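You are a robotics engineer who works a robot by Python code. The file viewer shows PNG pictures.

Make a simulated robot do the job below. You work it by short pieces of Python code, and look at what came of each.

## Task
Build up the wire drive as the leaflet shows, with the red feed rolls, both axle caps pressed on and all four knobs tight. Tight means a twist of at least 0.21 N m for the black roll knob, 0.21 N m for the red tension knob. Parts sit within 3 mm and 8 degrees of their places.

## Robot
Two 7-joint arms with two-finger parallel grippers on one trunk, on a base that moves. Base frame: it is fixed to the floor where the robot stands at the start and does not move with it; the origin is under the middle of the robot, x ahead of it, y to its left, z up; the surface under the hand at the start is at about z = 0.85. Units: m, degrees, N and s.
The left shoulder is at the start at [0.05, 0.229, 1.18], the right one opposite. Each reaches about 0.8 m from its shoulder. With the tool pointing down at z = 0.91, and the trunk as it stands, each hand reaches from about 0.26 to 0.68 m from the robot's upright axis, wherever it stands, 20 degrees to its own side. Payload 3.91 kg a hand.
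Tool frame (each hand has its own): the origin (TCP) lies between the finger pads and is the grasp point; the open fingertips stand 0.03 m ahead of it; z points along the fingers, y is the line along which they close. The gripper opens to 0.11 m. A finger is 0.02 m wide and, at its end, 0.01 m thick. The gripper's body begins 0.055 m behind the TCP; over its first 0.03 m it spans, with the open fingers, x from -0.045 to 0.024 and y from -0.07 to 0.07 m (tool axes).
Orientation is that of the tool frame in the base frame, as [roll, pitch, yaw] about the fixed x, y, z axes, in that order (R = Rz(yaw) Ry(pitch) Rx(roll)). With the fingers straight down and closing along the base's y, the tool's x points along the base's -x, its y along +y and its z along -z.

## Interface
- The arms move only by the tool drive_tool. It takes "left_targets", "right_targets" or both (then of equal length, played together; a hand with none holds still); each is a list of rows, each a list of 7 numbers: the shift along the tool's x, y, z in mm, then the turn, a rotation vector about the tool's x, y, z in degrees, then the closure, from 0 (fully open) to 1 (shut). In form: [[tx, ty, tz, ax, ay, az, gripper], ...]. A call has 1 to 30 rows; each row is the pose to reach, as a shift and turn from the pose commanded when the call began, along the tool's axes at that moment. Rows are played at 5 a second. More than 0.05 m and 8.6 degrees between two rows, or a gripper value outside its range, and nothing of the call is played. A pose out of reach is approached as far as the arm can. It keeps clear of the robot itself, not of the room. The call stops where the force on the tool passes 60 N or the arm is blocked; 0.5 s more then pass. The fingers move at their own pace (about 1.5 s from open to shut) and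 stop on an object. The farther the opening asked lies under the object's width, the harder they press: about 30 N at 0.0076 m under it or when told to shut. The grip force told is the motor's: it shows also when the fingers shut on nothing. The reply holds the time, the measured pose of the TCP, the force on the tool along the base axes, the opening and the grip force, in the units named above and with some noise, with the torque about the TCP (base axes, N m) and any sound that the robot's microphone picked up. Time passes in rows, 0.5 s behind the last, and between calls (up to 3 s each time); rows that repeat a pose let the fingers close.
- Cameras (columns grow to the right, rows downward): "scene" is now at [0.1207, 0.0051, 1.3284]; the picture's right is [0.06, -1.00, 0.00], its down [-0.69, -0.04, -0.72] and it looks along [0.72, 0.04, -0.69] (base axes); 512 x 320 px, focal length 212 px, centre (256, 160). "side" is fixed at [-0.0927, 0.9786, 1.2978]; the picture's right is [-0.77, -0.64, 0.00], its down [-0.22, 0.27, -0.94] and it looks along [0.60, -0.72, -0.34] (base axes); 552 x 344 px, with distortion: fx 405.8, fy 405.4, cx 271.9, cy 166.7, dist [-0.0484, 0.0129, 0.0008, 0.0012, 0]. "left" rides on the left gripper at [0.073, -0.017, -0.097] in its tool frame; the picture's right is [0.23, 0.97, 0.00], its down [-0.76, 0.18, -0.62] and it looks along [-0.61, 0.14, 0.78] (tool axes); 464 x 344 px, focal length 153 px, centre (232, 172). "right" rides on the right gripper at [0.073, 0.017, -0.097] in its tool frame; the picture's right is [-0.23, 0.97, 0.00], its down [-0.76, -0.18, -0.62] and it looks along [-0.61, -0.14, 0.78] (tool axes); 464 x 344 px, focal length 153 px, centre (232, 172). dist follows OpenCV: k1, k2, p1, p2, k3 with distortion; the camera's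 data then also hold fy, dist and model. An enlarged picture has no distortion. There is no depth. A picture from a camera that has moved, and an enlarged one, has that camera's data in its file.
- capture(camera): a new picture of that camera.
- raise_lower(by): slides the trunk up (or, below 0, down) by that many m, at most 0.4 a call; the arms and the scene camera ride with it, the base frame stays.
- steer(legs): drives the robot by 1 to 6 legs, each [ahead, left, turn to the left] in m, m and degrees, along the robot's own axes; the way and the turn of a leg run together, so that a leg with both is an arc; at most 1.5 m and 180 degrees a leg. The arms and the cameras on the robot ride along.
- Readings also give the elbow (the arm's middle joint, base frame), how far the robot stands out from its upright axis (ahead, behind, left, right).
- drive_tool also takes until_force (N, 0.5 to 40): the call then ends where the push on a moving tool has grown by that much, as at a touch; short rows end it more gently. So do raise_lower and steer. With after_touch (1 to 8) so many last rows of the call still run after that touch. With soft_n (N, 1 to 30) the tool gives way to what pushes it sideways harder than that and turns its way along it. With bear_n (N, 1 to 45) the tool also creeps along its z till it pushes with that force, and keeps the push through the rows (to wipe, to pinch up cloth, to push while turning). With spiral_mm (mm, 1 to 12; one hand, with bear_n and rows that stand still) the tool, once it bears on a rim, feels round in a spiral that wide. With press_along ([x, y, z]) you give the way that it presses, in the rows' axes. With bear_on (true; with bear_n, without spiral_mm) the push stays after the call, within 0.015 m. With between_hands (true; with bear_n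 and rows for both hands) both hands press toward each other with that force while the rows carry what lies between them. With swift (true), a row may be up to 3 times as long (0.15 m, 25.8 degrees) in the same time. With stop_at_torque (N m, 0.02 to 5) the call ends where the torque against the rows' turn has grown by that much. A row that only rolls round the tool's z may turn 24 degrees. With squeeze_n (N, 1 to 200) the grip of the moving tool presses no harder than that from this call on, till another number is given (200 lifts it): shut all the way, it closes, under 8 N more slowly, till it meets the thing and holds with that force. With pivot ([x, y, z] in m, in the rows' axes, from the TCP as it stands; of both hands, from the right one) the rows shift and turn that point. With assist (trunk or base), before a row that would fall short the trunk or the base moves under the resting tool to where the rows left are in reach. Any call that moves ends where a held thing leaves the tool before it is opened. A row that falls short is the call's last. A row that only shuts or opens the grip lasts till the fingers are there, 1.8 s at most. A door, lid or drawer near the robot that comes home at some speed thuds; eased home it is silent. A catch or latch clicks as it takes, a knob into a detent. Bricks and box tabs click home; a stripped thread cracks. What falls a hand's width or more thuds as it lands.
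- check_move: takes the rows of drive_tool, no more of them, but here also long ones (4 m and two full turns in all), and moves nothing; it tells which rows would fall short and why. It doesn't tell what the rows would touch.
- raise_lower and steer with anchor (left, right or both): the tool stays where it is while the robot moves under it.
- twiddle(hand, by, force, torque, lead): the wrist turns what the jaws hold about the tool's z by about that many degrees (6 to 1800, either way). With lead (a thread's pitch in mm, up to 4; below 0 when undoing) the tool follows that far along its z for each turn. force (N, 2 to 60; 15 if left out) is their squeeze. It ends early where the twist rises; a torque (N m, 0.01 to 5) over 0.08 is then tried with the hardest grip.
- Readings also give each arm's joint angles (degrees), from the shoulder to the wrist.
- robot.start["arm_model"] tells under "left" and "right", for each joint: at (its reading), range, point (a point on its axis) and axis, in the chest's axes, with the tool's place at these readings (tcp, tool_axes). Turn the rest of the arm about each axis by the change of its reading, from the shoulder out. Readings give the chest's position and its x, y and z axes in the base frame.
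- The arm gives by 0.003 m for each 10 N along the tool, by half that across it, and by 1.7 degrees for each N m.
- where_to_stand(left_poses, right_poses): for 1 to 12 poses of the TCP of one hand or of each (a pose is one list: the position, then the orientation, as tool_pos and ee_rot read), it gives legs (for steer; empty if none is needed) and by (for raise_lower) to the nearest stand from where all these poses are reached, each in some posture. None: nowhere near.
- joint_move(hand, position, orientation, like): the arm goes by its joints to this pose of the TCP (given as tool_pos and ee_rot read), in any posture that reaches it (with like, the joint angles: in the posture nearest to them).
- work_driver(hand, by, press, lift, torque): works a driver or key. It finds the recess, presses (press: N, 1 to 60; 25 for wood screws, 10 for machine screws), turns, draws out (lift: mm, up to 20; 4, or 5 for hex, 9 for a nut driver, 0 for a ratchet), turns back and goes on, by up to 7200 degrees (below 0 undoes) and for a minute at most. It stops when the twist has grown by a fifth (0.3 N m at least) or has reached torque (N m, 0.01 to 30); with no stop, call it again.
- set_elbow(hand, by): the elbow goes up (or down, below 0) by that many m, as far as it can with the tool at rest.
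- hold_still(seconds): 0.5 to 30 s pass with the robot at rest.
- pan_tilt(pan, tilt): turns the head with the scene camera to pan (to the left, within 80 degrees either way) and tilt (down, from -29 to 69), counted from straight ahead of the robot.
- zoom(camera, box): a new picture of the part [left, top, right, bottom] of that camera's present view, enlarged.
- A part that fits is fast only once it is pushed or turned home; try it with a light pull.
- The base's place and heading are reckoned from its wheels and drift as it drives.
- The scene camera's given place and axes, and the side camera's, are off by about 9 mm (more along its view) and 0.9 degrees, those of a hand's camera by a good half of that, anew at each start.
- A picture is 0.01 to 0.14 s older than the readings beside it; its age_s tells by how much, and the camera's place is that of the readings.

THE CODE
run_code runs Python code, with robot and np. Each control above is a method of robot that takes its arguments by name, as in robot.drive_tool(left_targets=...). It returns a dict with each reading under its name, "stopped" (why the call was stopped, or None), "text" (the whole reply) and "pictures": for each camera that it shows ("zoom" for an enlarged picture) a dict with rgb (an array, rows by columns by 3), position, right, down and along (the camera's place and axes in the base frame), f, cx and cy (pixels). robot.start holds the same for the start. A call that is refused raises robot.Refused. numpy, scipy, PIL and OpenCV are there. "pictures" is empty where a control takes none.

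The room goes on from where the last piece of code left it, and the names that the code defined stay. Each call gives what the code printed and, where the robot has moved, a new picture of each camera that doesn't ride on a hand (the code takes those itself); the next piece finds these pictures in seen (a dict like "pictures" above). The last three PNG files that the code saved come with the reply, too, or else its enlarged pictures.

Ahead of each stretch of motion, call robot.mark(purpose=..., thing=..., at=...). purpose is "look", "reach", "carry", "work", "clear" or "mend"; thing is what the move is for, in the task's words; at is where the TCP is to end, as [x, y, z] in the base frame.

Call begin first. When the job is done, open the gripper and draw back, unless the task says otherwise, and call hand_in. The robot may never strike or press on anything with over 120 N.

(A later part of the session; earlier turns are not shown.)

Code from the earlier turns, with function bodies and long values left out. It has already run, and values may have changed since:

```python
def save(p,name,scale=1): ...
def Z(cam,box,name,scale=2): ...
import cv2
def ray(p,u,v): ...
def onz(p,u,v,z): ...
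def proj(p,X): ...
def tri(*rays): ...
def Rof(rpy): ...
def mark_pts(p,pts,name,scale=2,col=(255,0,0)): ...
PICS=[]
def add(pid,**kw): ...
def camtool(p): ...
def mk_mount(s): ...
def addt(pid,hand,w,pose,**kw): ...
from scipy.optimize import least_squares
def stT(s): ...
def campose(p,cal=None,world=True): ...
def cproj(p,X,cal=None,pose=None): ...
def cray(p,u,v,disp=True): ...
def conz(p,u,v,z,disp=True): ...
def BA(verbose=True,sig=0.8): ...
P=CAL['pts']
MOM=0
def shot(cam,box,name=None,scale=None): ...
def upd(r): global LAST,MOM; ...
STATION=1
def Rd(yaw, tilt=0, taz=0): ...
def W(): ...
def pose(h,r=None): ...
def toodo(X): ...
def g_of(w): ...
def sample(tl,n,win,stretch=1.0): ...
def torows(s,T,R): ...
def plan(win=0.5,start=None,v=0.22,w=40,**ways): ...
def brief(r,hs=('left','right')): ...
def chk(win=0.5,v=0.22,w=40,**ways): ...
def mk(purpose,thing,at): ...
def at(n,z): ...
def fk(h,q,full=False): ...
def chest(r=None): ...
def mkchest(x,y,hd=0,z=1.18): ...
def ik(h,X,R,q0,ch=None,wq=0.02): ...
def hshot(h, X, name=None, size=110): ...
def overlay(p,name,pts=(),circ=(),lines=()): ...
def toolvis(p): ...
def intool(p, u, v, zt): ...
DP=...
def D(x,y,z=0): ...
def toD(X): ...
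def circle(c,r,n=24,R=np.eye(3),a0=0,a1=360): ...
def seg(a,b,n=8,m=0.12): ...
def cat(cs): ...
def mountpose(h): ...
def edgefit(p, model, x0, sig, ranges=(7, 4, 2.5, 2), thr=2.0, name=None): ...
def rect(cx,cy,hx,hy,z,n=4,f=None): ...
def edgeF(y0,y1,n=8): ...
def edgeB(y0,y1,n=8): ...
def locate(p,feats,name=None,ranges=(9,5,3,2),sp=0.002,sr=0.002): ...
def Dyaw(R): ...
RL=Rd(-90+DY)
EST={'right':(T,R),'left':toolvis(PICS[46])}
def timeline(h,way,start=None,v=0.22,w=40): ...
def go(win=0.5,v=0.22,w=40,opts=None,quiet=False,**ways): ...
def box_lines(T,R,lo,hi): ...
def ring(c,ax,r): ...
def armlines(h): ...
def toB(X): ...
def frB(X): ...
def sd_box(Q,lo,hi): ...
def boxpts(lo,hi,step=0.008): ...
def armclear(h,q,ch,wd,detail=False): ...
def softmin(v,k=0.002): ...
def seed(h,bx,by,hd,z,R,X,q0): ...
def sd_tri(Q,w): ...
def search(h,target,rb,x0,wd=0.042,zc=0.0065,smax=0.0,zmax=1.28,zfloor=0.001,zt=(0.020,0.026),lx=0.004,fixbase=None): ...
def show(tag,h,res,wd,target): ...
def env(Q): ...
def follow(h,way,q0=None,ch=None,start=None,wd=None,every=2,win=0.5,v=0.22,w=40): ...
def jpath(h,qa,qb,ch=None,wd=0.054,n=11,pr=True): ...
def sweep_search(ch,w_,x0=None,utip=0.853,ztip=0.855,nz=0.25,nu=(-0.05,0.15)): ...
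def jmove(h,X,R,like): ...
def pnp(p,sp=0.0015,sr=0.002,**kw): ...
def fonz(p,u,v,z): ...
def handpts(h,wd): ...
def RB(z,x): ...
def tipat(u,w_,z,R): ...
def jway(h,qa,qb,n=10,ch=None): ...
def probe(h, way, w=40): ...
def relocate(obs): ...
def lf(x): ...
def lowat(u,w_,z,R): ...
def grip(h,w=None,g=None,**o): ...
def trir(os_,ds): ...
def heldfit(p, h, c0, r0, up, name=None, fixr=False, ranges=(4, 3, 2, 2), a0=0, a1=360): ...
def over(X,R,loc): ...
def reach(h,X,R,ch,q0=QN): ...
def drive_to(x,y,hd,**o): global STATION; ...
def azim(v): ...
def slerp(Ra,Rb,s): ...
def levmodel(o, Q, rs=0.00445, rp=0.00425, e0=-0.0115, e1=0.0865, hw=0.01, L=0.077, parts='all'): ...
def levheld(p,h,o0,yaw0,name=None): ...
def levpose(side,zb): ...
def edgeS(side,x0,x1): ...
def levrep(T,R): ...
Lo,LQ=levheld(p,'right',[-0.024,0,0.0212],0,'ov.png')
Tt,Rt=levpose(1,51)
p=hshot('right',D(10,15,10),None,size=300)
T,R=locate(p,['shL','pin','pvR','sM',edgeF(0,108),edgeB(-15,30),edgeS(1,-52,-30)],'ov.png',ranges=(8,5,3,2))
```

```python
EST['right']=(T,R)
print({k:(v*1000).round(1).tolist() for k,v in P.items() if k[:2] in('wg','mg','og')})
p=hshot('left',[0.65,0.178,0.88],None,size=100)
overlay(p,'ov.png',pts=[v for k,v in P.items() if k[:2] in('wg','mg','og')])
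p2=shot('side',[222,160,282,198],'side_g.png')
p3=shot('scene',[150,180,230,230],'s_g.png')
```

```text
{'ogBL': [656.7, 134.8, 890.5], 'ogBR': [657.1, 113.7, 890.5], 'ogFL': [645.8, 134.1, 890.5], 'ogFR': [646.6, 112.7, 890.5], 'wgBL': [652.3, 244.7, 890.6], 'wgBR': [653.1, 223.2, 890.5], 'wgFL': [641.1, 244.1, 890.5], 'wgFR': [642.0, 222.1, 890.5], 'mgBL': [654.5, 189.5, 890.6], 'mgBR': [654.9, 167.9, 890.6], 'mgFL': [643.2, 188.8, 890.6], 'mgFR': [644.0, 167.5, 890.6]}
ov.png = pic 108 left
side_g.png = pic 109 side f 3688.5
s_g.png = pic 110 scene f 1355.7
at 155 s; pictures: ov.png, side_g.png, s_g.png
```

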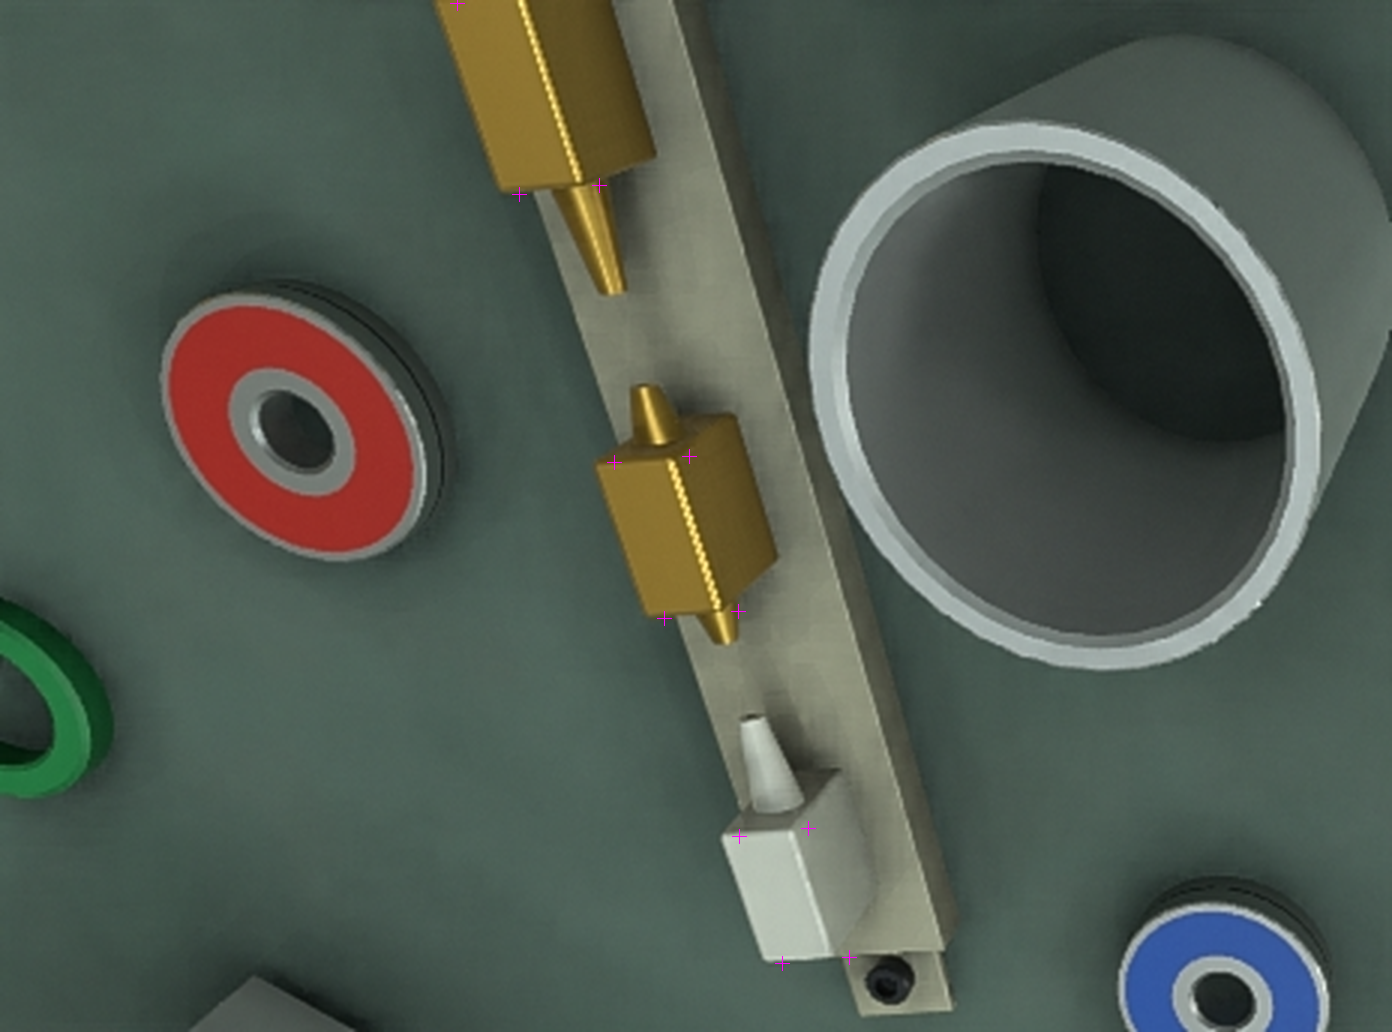

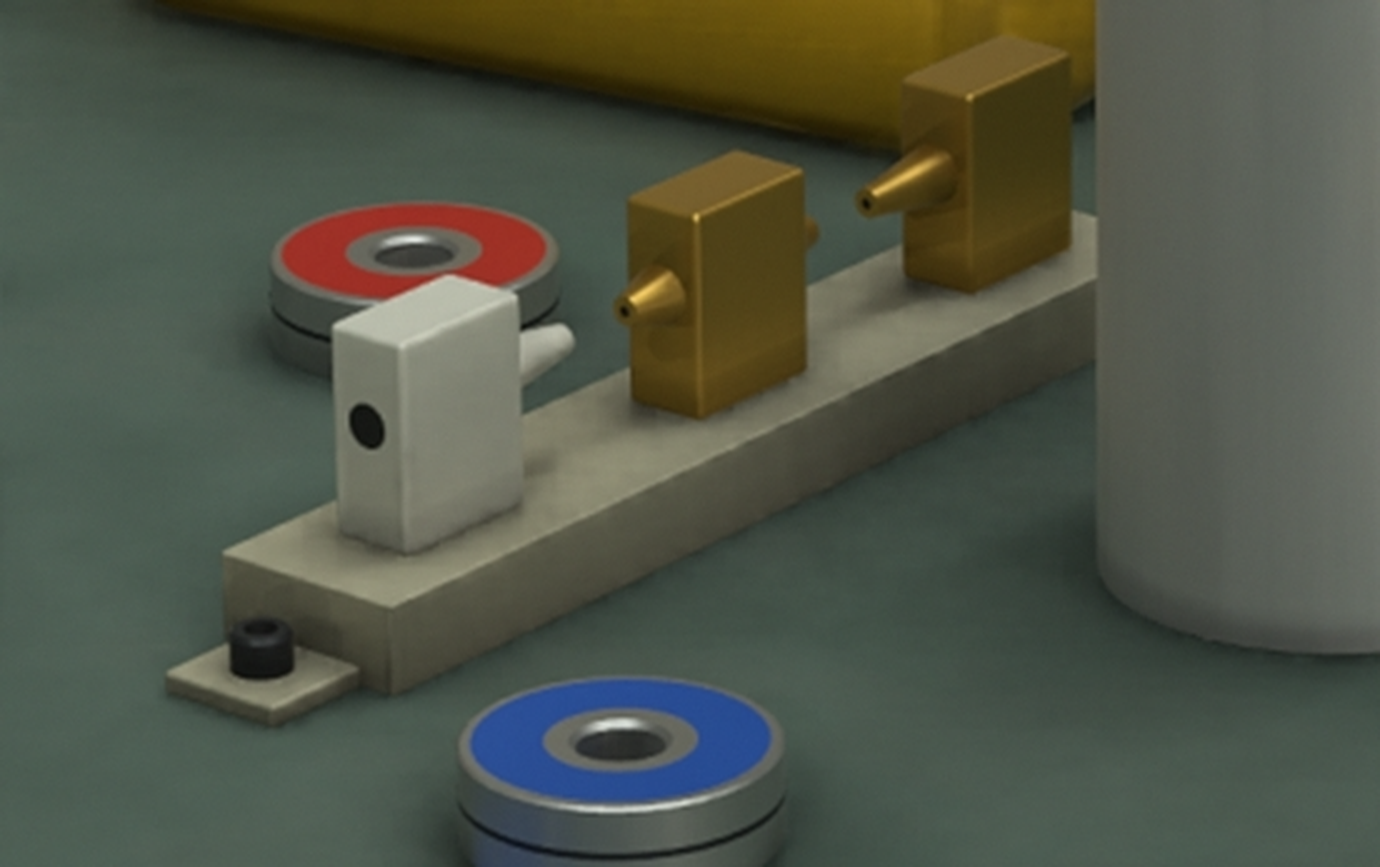

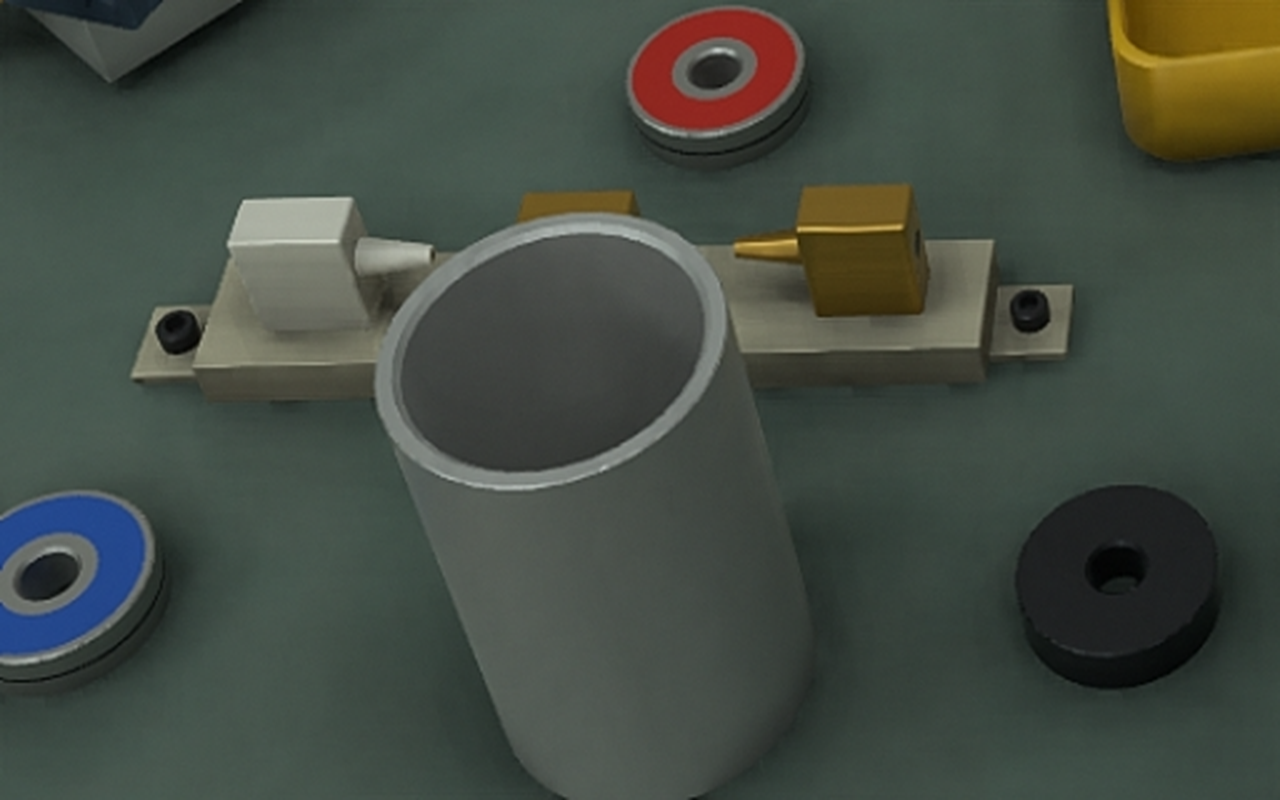

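```python
GC={g:np.mean([P[g+k] for k in('BL','BR','FL','FR')],0) for g in('og','mg','wg')}
ga=azim(GC['wg']-GC['og'])-90;print(GC,ga)
Rg=Rd(-90+ga); ey=Rof([0,0,ga])@[0,1,0]
GO=GC['og']+ey*0.007+[0,0,0.021]
wl=[dict(t=0.5),dict(p=[0.625,0.137,1.02],R=Rg,w=0.028),dict(p=GO+[0,0,0.06],v=0.18),dict(p=GO+[0,0,0.028],v=0.12)]
Tr,Rr=EST['right']
wr=[dict(d=[0,0,0.025],v=0.1),dict(d=[0,-0.003,0.045],v=0.2),dict(p=[0.545,-0.12,1.03]),dict(p=[0.55,-0.45,1.0],w=0.042)]
q,st=follow('left',wl,every=3);q,st=follow('right',wr,every=3)
c=chk(left=wl,right=wr)
```

```text
{'og': array([0.6515, 0.1238, 0.8905]), 'mg': array([0.6491, 0.1784, 0.8906]), 'wg': array([0.6471, 0.2335, 0.8906])} 2.304698692018178
3 [ 510.  154. 1119.] [ 87.  52. -79. 116. -88.  99. -40.] err 0.0 elb [ 372.  418. 1262.] restH 138.6 zmin 1.0888
6 [ 583.  129. 1059.] [ 83.  41. -84.  97. -95.  92. -38.] err 0.0 elb [ 408.  373. 1239.] restH 77.6 zmin 1.0286
9 [652. 106. 973.] [  77.   28.  -88.   73. -100.   83.  -43.] err 0.0 elb [ 437.  311. 1204.] restH 22.2 zmin 0.9426
12 [656. 105. 940.] [  75.   26.  -90.   68. -100.   78.  -44.] err 0.0 elb [ 438.  301. 1193.] restH 22.0 zmin 0.9095
3 [546. -66. 988.] [  64.   13.  -72.   88.   64. -100.  -24.] err 0.0 elb [ 408. -329. 1138.] restH -1.4 zmin 0.9582
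6 [ 539. -168. 1027.] [ 70.  32. -73. 101.  74. -99. -28.] err 0.0 elb [ 385. -422. 1178.] restH 37.4 zmin 0.9969
9 [ 536. -300. 1016.] [ 67.  52. -71. 103.  76. -94. -44.] err 0.0 elb [ 316. -503. 1192.] restH 63.4 zmin 0.9855
12 [ 533. -431. 1004.] [ 62.  65. -67.  96.  78. -89. -64.] err 0.0 elb [ 255. -542. 1205.] boardH 99.6 zmin 0.9735
15 [ 532. -472. 1000.] [ 60.  67. -64.  91.  79. -88. -72.] err 0.0 elb [ 242. -547. 1207.] boardH 96.4 zmin 0.9698
15 rows: every row is in reach
at 155 s; pictures: scene, side
```

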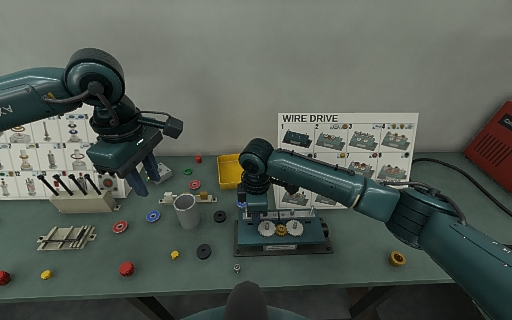

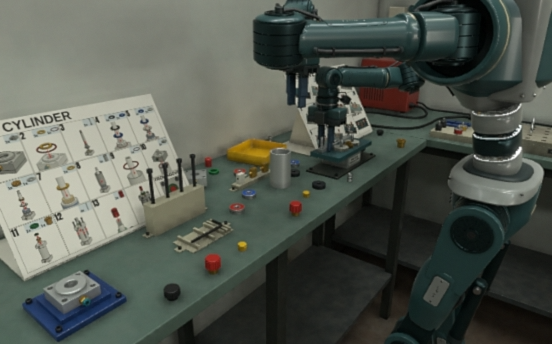

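```python
wr=[dict(d=[0,0,0.025],v=0.1),dict(d=[0,-0.003,0.045],v=0.2),dict(p=[0.545,-0.12,1.03]),dict(p=[0.565,-0.40,1.01],v=0.26),dict(p=[0.578,-0.503,0.965],w=0.042)]
mk('clear','lever',[0.578,-0.503,0.965]); grip('right',0.027)
mk('reach','outlet guide',GO)
r=go(left=wl,right=wr)
p=hshot('left',GC['og'],'l_og.png',size=120)
p2=shot('scene',[240,195,330,251],'s_drive.png')
```

```text
right width 0.027 force 0.1 F [-1.3, -1.1, 2.9] t 155.8 None
Traceback (most recent call last):
  File "code114", line 4, in <module>
    r=go(left=wl,right=wr)
  File "code39", line 12, in go
    r=upd(robot.drive_tool(**rows,**(opts or {})))
          ~~~~~~~~~~~~~~~~^^^^^^^^^^^^^^^^^^^^^^^
Refused: row 7 steps farther than a row can; nothing moved
at 156 s; pictures: scene, side
```

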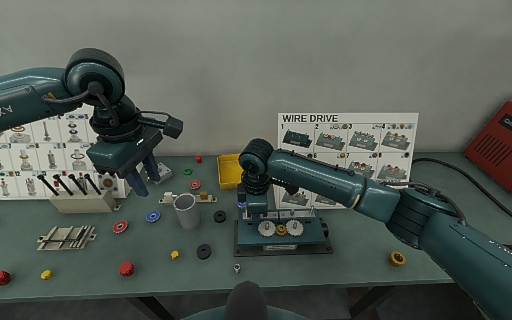

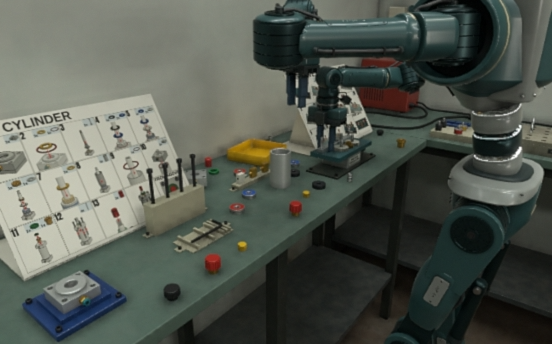

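```python
wr[3]['v']=0.24
r=go(left=wl,right=wr)
p=hshot('left',GC['og'],'l_og.png',size=120)
p2=shot('scene',[240,195,330,251],'s_drive.png')
```

```text
left reading - command [-0.1  1.9 -2.1] 
right reading - command [-0.4  4.  -1.9] 
t 159.8 stopped: None
  left [651.1 132.8 937.4] [-179.9   -0.2  -87.9] F [0.5, -0.1, 0.8] M [-0.01, -0.01, -0.01] w 0.0282 gf 0.0 q [72.6, 26.6, -86.8, 68.4, -102.7, 79.8, -44.9] elb [0.4228, 0.3084, 1.1858]
  right [ 577.6 -499.   963.1] [180.   -0.1 -88. ] F [-0.2, 0.5, 0.8] M [-0.02, -0.01, 0.03] w 0.0423 gf 0.0 q [58.6, 63.0, -64.9, 74.9, 77.5, -83.3, -82.9] elb [0.2746, -0.5307, 1.1914]
  * left joints allow a turn about the tool's z of : [120.0, -220.0]
  * right joints allow a turn about the tool's z of : [250.0, -90.0]
  * stops so far : 1
l_og.png = pic 111 left f 591.6
s_drive.png = pic 112 scene f 1205.1
at 160 s; pictures: scene, side, l_og.png, s_drive.png
```

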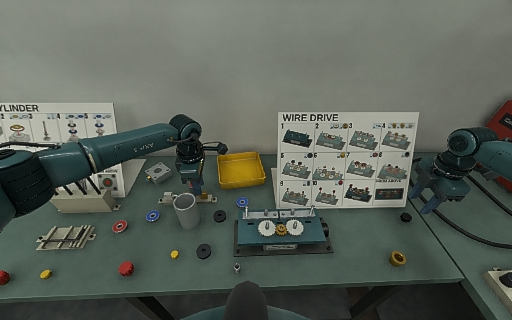

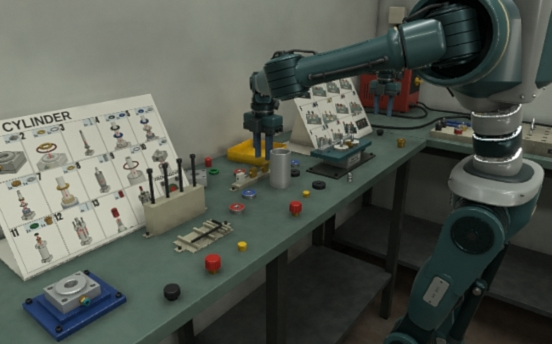

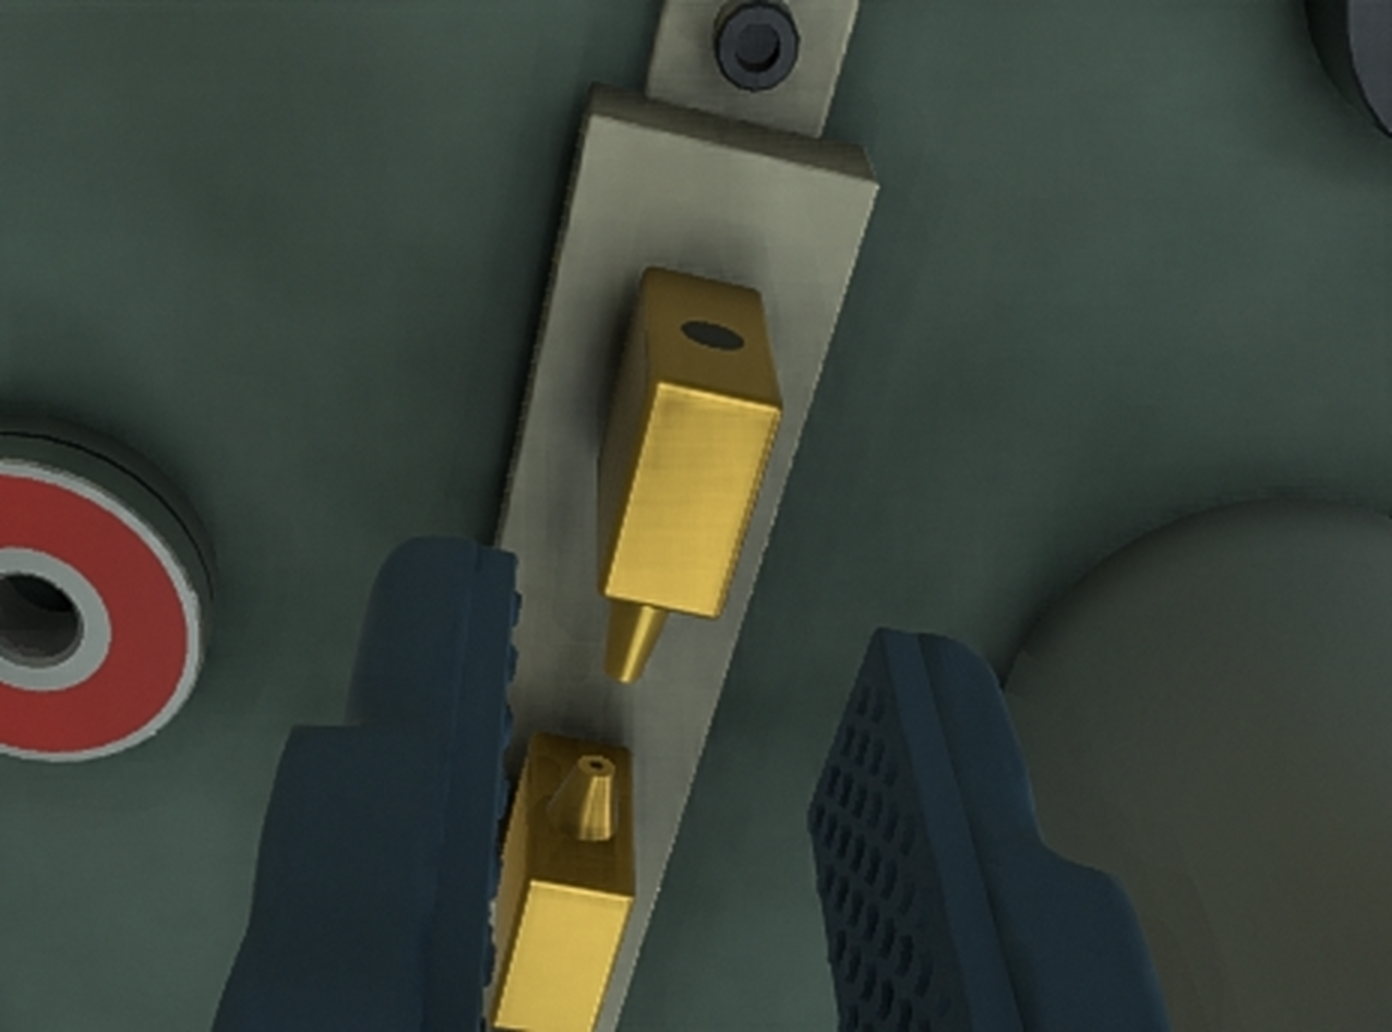

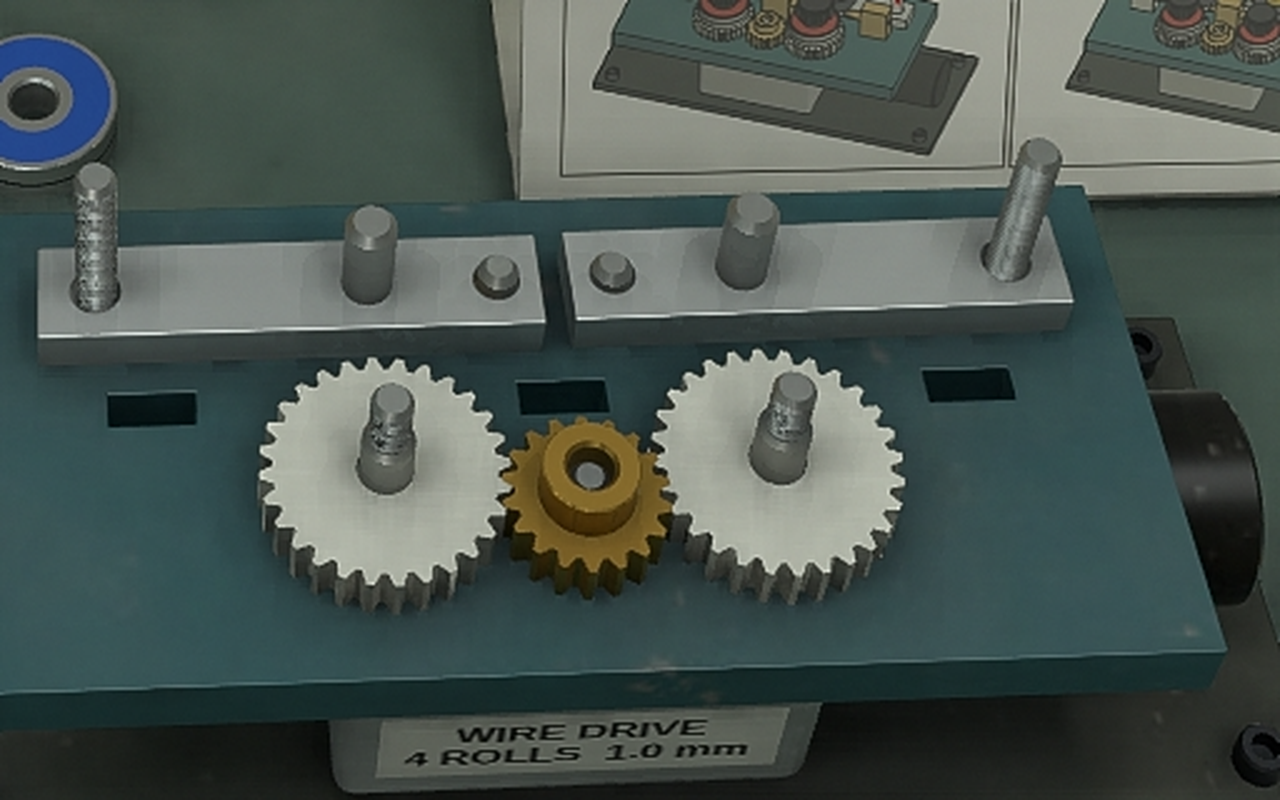

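```python
p=PICS[111]
top=[(659,382),(781,408),(717,617),(604,595)];base=[(646,267),(759,290)]
def gcorn(x):
    Q=Rof([0,0,np.degrees(x[3])]);c=np.array(x[:3]);hx,hy,H=x[4:7]
    return np.array([c+Q@v for v in [(hx,-hy,0),(-hx,-hy,0),(-hx,hy,0),(hx,hy,0),(hx,-hy,-H),(-hx,-hy,-H)]])
s=least_squares(lambda x:np.r_[(cproj(p,gcorn(x))-np.array(top+base)/3).ravel(),(x[2]-0.8905)/0.001],[*GC['og'],0.04,0.006,0.011,0.028],x_scale=0.001)
print((s.x*1000).round(2),np.degrees(s.x[3]),s.fun.round(2))
print('holder top',conz(p,591,113,0.863),conz(p,879,185,0.863),conz(p,595,85,0.851),conz(p,862,148,0.851))
Tv,Rv=toolvis(p);print((Tv-EST['left'][0])*1000)
```

```text
[652.41 122.94 890.5   43.53   5.36  10.31  27.47] 2.494359859167778 [-0.87 -0.08 -0.23  0.06  0.4   0.11 -0.24 -0.05  1.33 -0.2  -0.24  0.16
 -0.  ]
holder top [0.6672 0.1008 0.863 ] [0.6397 0.1001 0.863 ] [0.6667 0.1014 0.851 ] [0.6399 0.1002 0.851 ]
[ 0.6055  1.5515 -3.708 ]
at 160 s; pictures: none, as the robot has not moved
```

```python
Rc_,tc_=campose(p); gc=tc_+(s.x[:3]-tc_)*1.012; EST['left']=(Tv,Rv); print(gc)
GO=gc+ey*0.007+[0,0,0.021]
r=go(left=[dict(p=GO+[0,0,0.013],R=Rg,w=0.024,v=0.07),dict(p=GO,v=0.05)],win=0.4)
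p1=hshot('left',gc,'l_og1.png',size=100)
grip('left',g=1,squeeze_n=45)
p=hshot('left',gc,'l_og.png',size=100)
```

```text
[0.6521 0.1237 0.8888]
left reading - command [-1.8 -0.4  2.9] 
t 161.2 stopped: None
  left [650.  130.4 912.7] [-179.9    0.3  -87.9] F [0.3, -0.2, -0.2] M [0.03, 0.04, 0.04] w 0.0241 gf 0.1 q [70.6, 25.4, -87.8, 66.3, -104.0, 77.6, -45.2] elb [0.4239, 0.3054, 1.1685]
  * left joints allow a turn about the tool's z of : [120.0, -220.0]
  * stops so far : 1
l_og1.png = pic 113 left f 710.2
left width 0.0112 force 30.4 F [0.2, -0.2, -0.2] t 162.0 None
l_og.png = pic 114 left f 710.2
at 162 s; pictures: scene, side, l_og1.png, l_og.png
```

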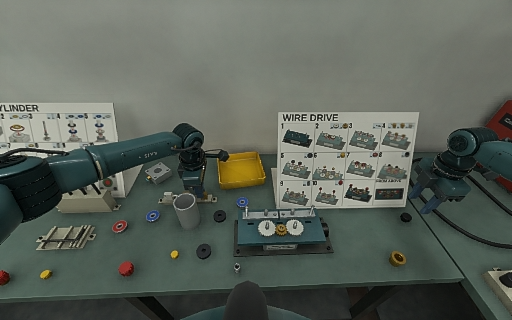

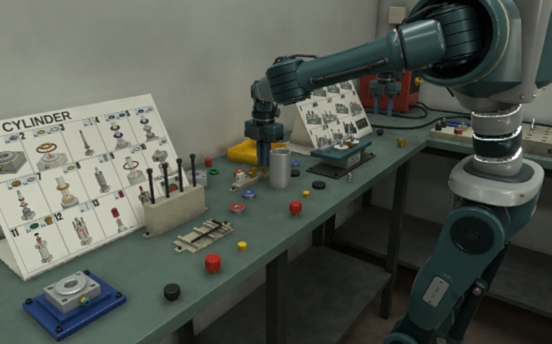

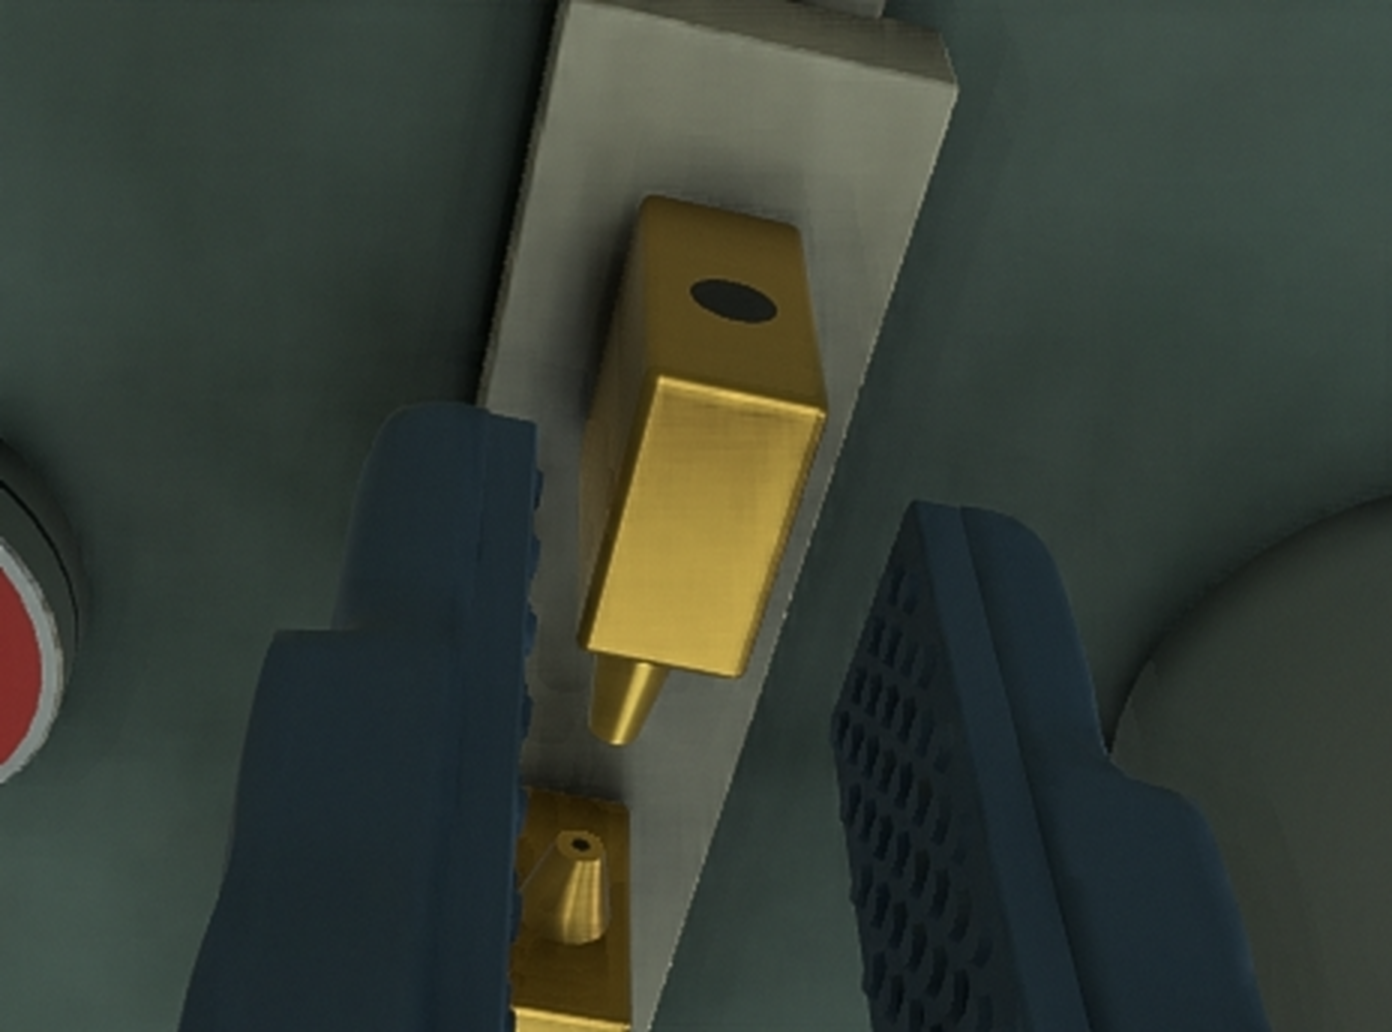

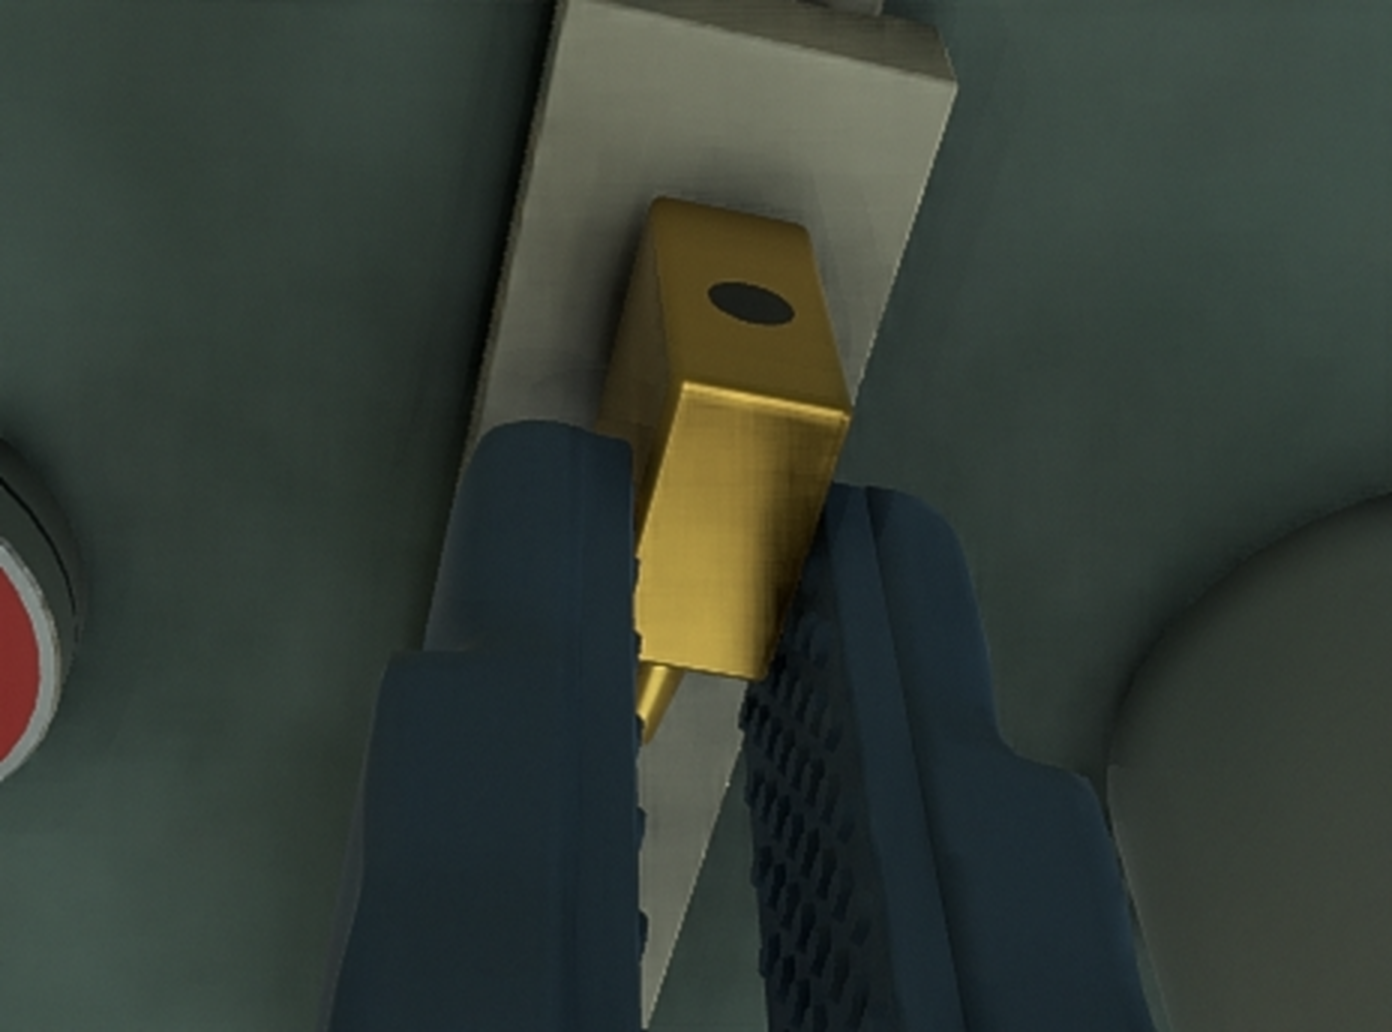

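```python
def gmodel(o,Q,far=True,hx=0.0107,hy=0.00570,H=0.0274):
    # o: middle of the top face in the tool frame; x along the guide toward the camera, z down
    X=lambda a,b,c:o+Q@np.array([a,b,c+0.0003])
    cs=[seg(X(hx,-hy,H),X(hx,hy,H),8,.2),seg(X(hx,hy,0),X(hx,hy,H),10),seg(X(hx,hy,0),X(-hx*.2,hy,0),8),seg(X(-hx,-hy*.2,0),X(-hx,hy,0),6,.2),seg(X(hx,-hy,H),X(-hx*.3,-hy,H),6)]
    return cat(cs)
def gheld(p,o0,name=None,sig=(.002,.002,.002,.03,.01,.02)):
    x,inf=edgefit(p,lambda x:(*gmodel(x[:3],cv2.Rodrigues(np.array(x[3:]))[0]),mountpose('left')),[*o0,0,0,0],sig,ranges=(9,6,3,2,2),name=name)
    Q=cv2.Rodrigues(np.array(x[3:]))[0];print('top',(x[:3]*1000).round(2),'rot',np.degrees(x[3:]).round(2),'tenon tip',((x[:3]+Q@[0,0,.038])*1000).round(2),inf); return x[:3],Q
gheld(PICS[113],[0.007,-0.0015,0.021],'ov.png',sig=(.002,.002,.002,.003,.003,.02))
Go,GQ=gheld(PICS[114],[0.007,0,0.021],'ov2.png',sig=(.002,.002,.002,.03,.003,.02))
for u,v in [(565,0),(957,88),(480,400),(650,1020)]: print(intool(PICS[113],u,v,0.021+0.028)*1000)
```

```text
ov.png = pic 113
top [ 7.44 -1.73 23.67] rot [-0.07 -0.02  0.39] tenon tip [ 7.43 -1.68 61.67] (38, 38, 0.29)
ov2.png = pic 114
top [ 7.6   0.31 23.2 ] rot [ 2.49  0.01 -0.28] tenon tip [ 7.61 -1.34 61.17] (38, 38, 0.32)
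[ 30.8721 -15.8103  49.    ]
[31.0078 11.6629 49.    ]
[  0.3585 -15.9689  49.    ]
[-60.1119  11.4725  49.    ]
at 162 s; pictures: ov.png, ov2.png
```

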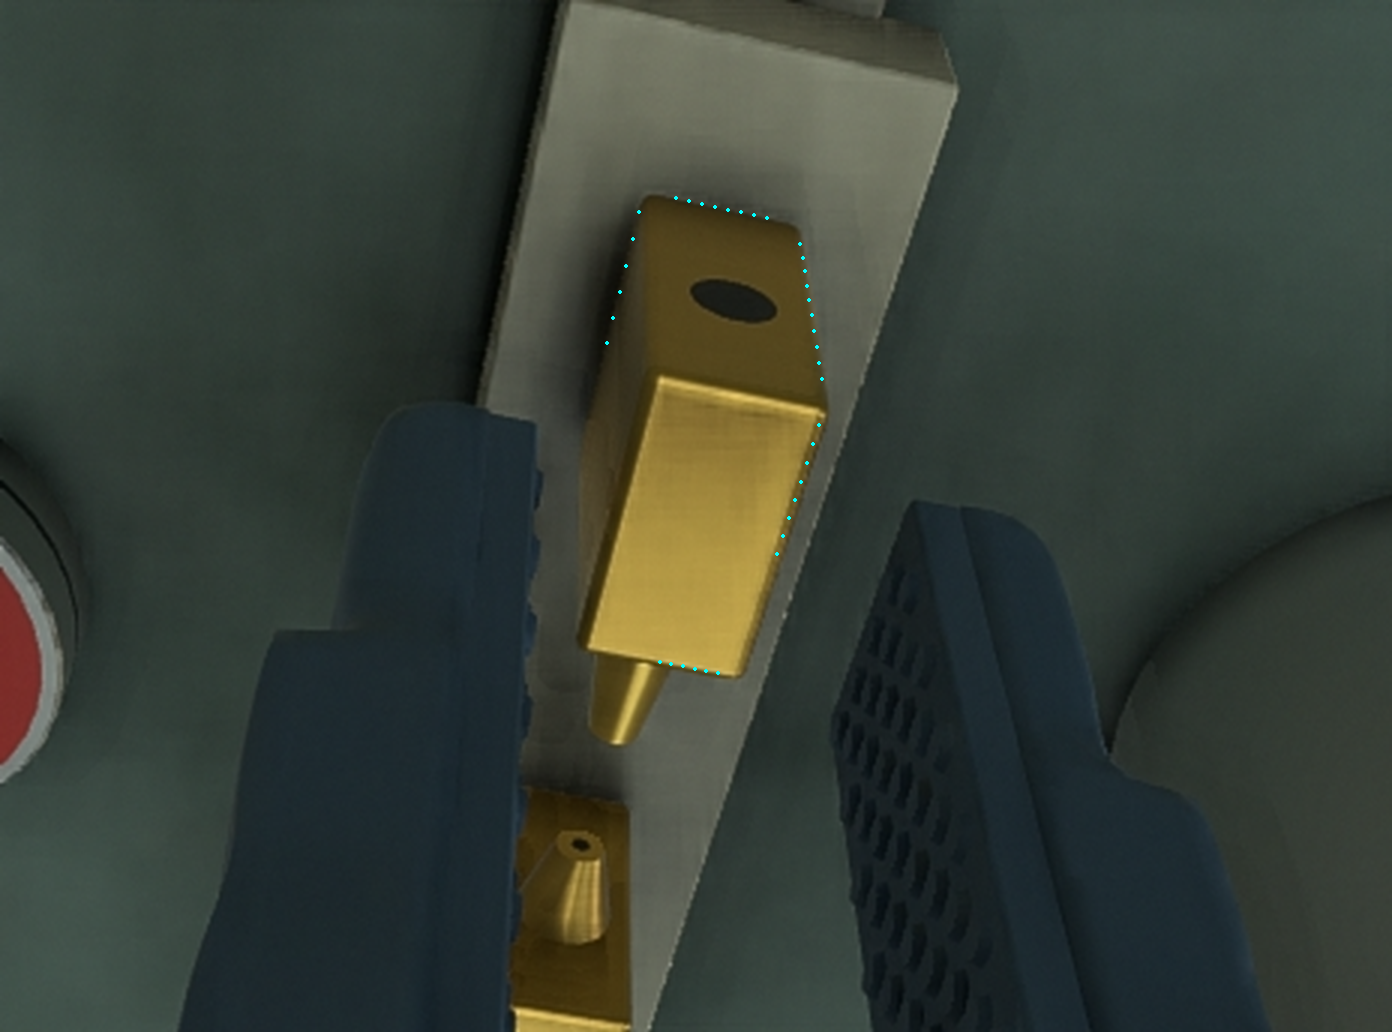

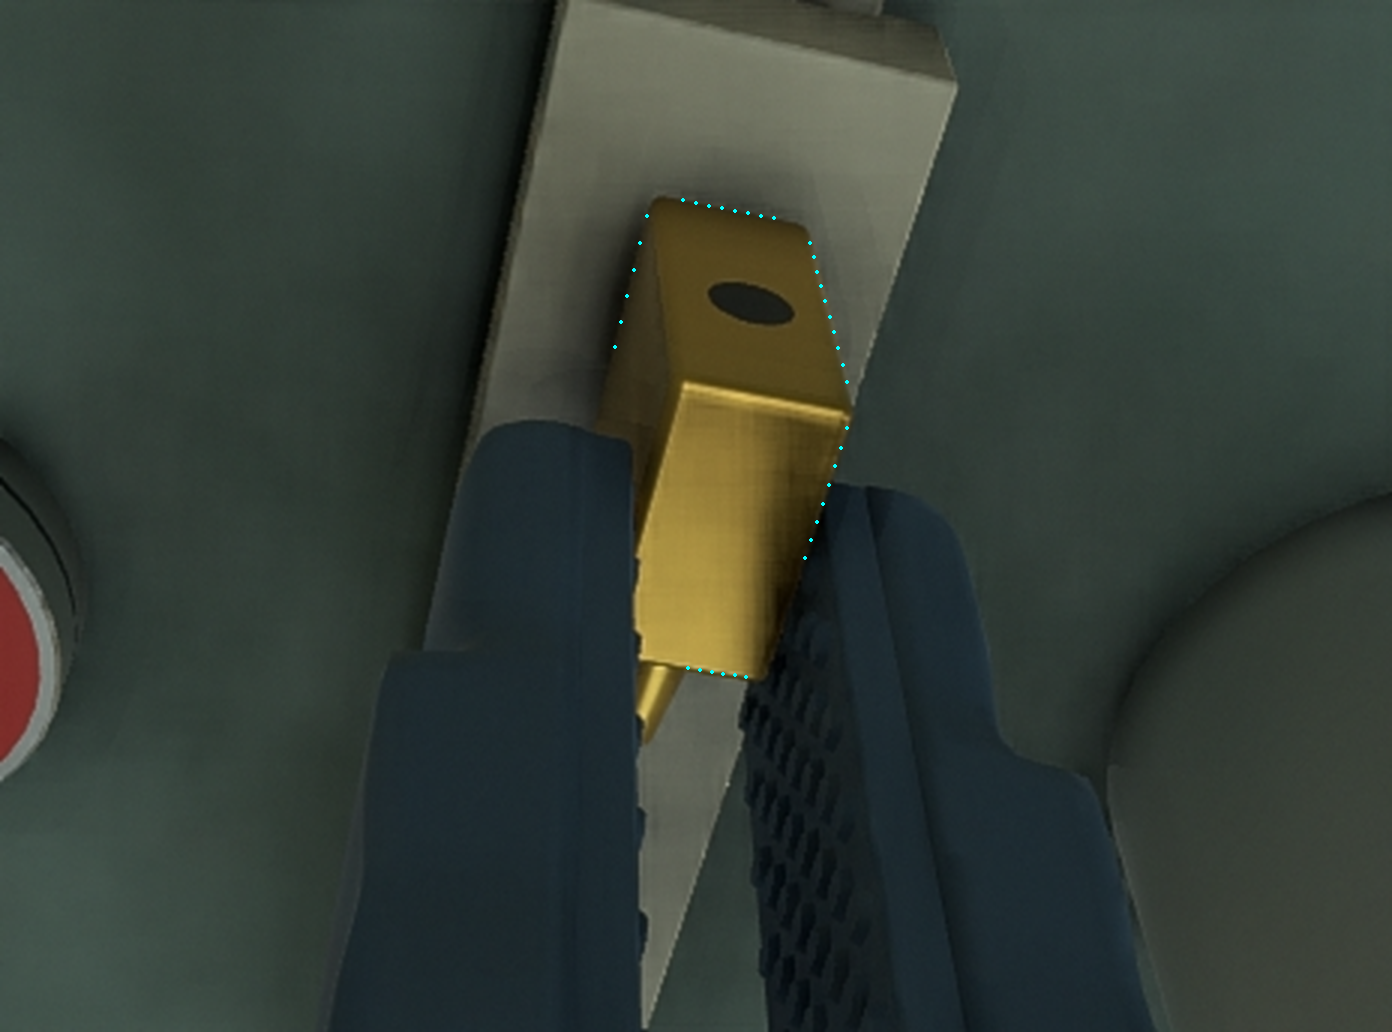

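```python
TEN=np.array([0.0075,0.0002,0.0615])
def gpose(y,zb,x=0): return D(x,y,zb)-RL@TEN
Tl,Rl=EST['left']
wg=[dict(d=Rl@[0,-0.0017,-0.002],t=0.25),dict(d=[0,0,0.02],v=0.06),dict(d=[0,-0.005,0.04],v=0.18),dict(p=[0.635,0.06,1.02],R=RL),dict(p=gpose(20,58,x=12)),dict(p=gpose(-70,52)),dict(p=gpose(-76.5,30,-0.5),v=0.13),dict(p=gpose(-77,5,-0.5),v=0.07)]
q,st=follow('left',wg,every=2,wd=0.012)
c=chk(left=wg)
```

```text
2 [657. 105. 912.] [  70.   25.  -88.   65. -104.   77.  -46.] err 0.0 elb [ 434.  293. 1173.] restH 15.7 zmin 0.8817
4 [658. 104. 934.] [  72.   26.  -87.   67. -103.   80.  -45.] err 0.0 elb [ 436.  297. 1183.] restH 32.2 zmin 0.9037
6 [650.  74. 990.] [  76.   24.  -83.   72. -102.   87.  -40.] err 0.0 elb [ 443.  291. 1201.] restH 33.0 zmin 0.9596
8 [ 616.    6. 1022.] [  79.   18.  -84.   78. -101.   91.  -29.] err 0.0 elb [ 454.  259. 1213.] restH 64.1 zmin 0.9923
10 [ 564.  -65. 1029.] [  80.   11.  -85.   82. -101.   91.  -16.] err 0.0 elb [ 461.  217. 1215.] restH 39.3 zmin 0.9989
12 [ 532. -144. 1029.] [ 81.  -2. -88.  75. -99.  90. -10.] err 0.0 elb [ 459.  148. 1223.] restH 39.5 zmin 0.9991
14 [ 526. -194. 1005.] [  79.  -12.  -90.   62. -100.   87.  -12.] err 0.0 elb [ 444.   94. 1214.] restH 15.7 zmin 0.9753
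16 [ 526. -197.  981.] [  77.  -13.  -92.   60. -102.   85.  -13.] err 0.0 elb [ 440.   90. 1201.] restH -8.8 zmin 0.9508
17 [ 526. -197.  979.] [  77.  -13.  -92.   60. -102.   85.  -13.] err 0.0 elb [ 440.   90. 1201.] restH -10.5 zmin 0.9491
17 rows: every row is in reach
at 162 s; pictures: scene, side
```

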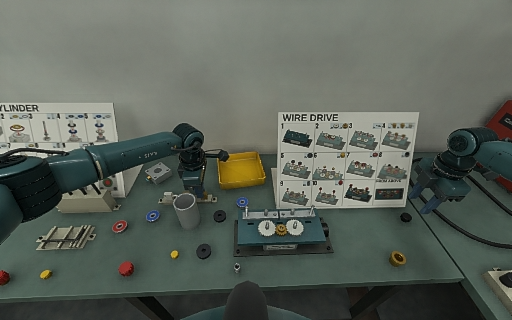

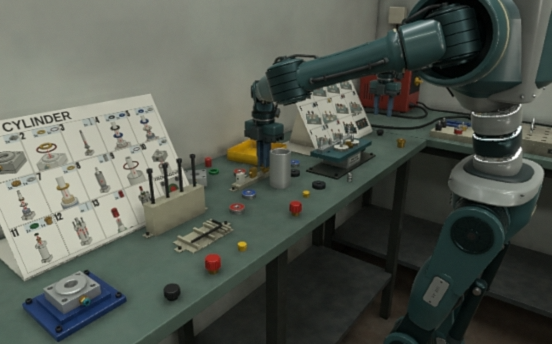

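```python
mk('carry','outlet guide',gpose(-78,-10))
r=go(left=wg)
p=hshot('left',D(0,-75,20),None,size=200)
overlay(p,'ov.png',pts=[P[k] for k in DP])
pg=hshot('left',EST['left'][0]+RL@[0.012,0,0.04],None,size=100)
Go,GQ=gheld(pg,[0.0075,0,0.0233],'ov2.png')
def sshot(X,name=None,size=85,cam='scene'):
    p=dict(robot.capture(camera=cam)['pictures'][cam]); p.update(cam=cam,st=STATION,mom=MOM)
    u,v=cproj(p,X); Hh,Ww=p['rgb'].shape[:2]; sw=size/2; sh=size*Hh/Ww/2
    return shot(cam,[u-sw,v-sh,u+sw,v+sh],name)
ps=sshot(D(0,-70,10),'s_g.png',60)
```

```text
left reading - command [-1.3 -0.6  4.2] 
t 165.7 stopped: None
  left [ 532.  -176.   983.3] [179.8  -0.1 -87.7] F [1.1, 0.7, -0.4] M [-0.01, 0.0, -0.03] w 0.0111 gf 29.8 q [76.1, -13.2, -89.8, 60.8, -103.3, 86.4, -12.9] elb [0.4397, 0.0978, 1.1949]
  * left joints allow a turn about the tool's z of : [160.0, -190.0]
  * stops so far : 1
ov.png = pic 115 left
ov2.png = pic 116
top [ 7.8   0.17 22.57] rot [ 2.17  0.15 -0.23] tenon tip [ 7.9  -1.27 60.54] (37, 38, 0.2)
s_g.png = pic 117 scene f 1807.6
at 166 s; pictures: scene, side, ov.png, ov2.png, s_g.png
```

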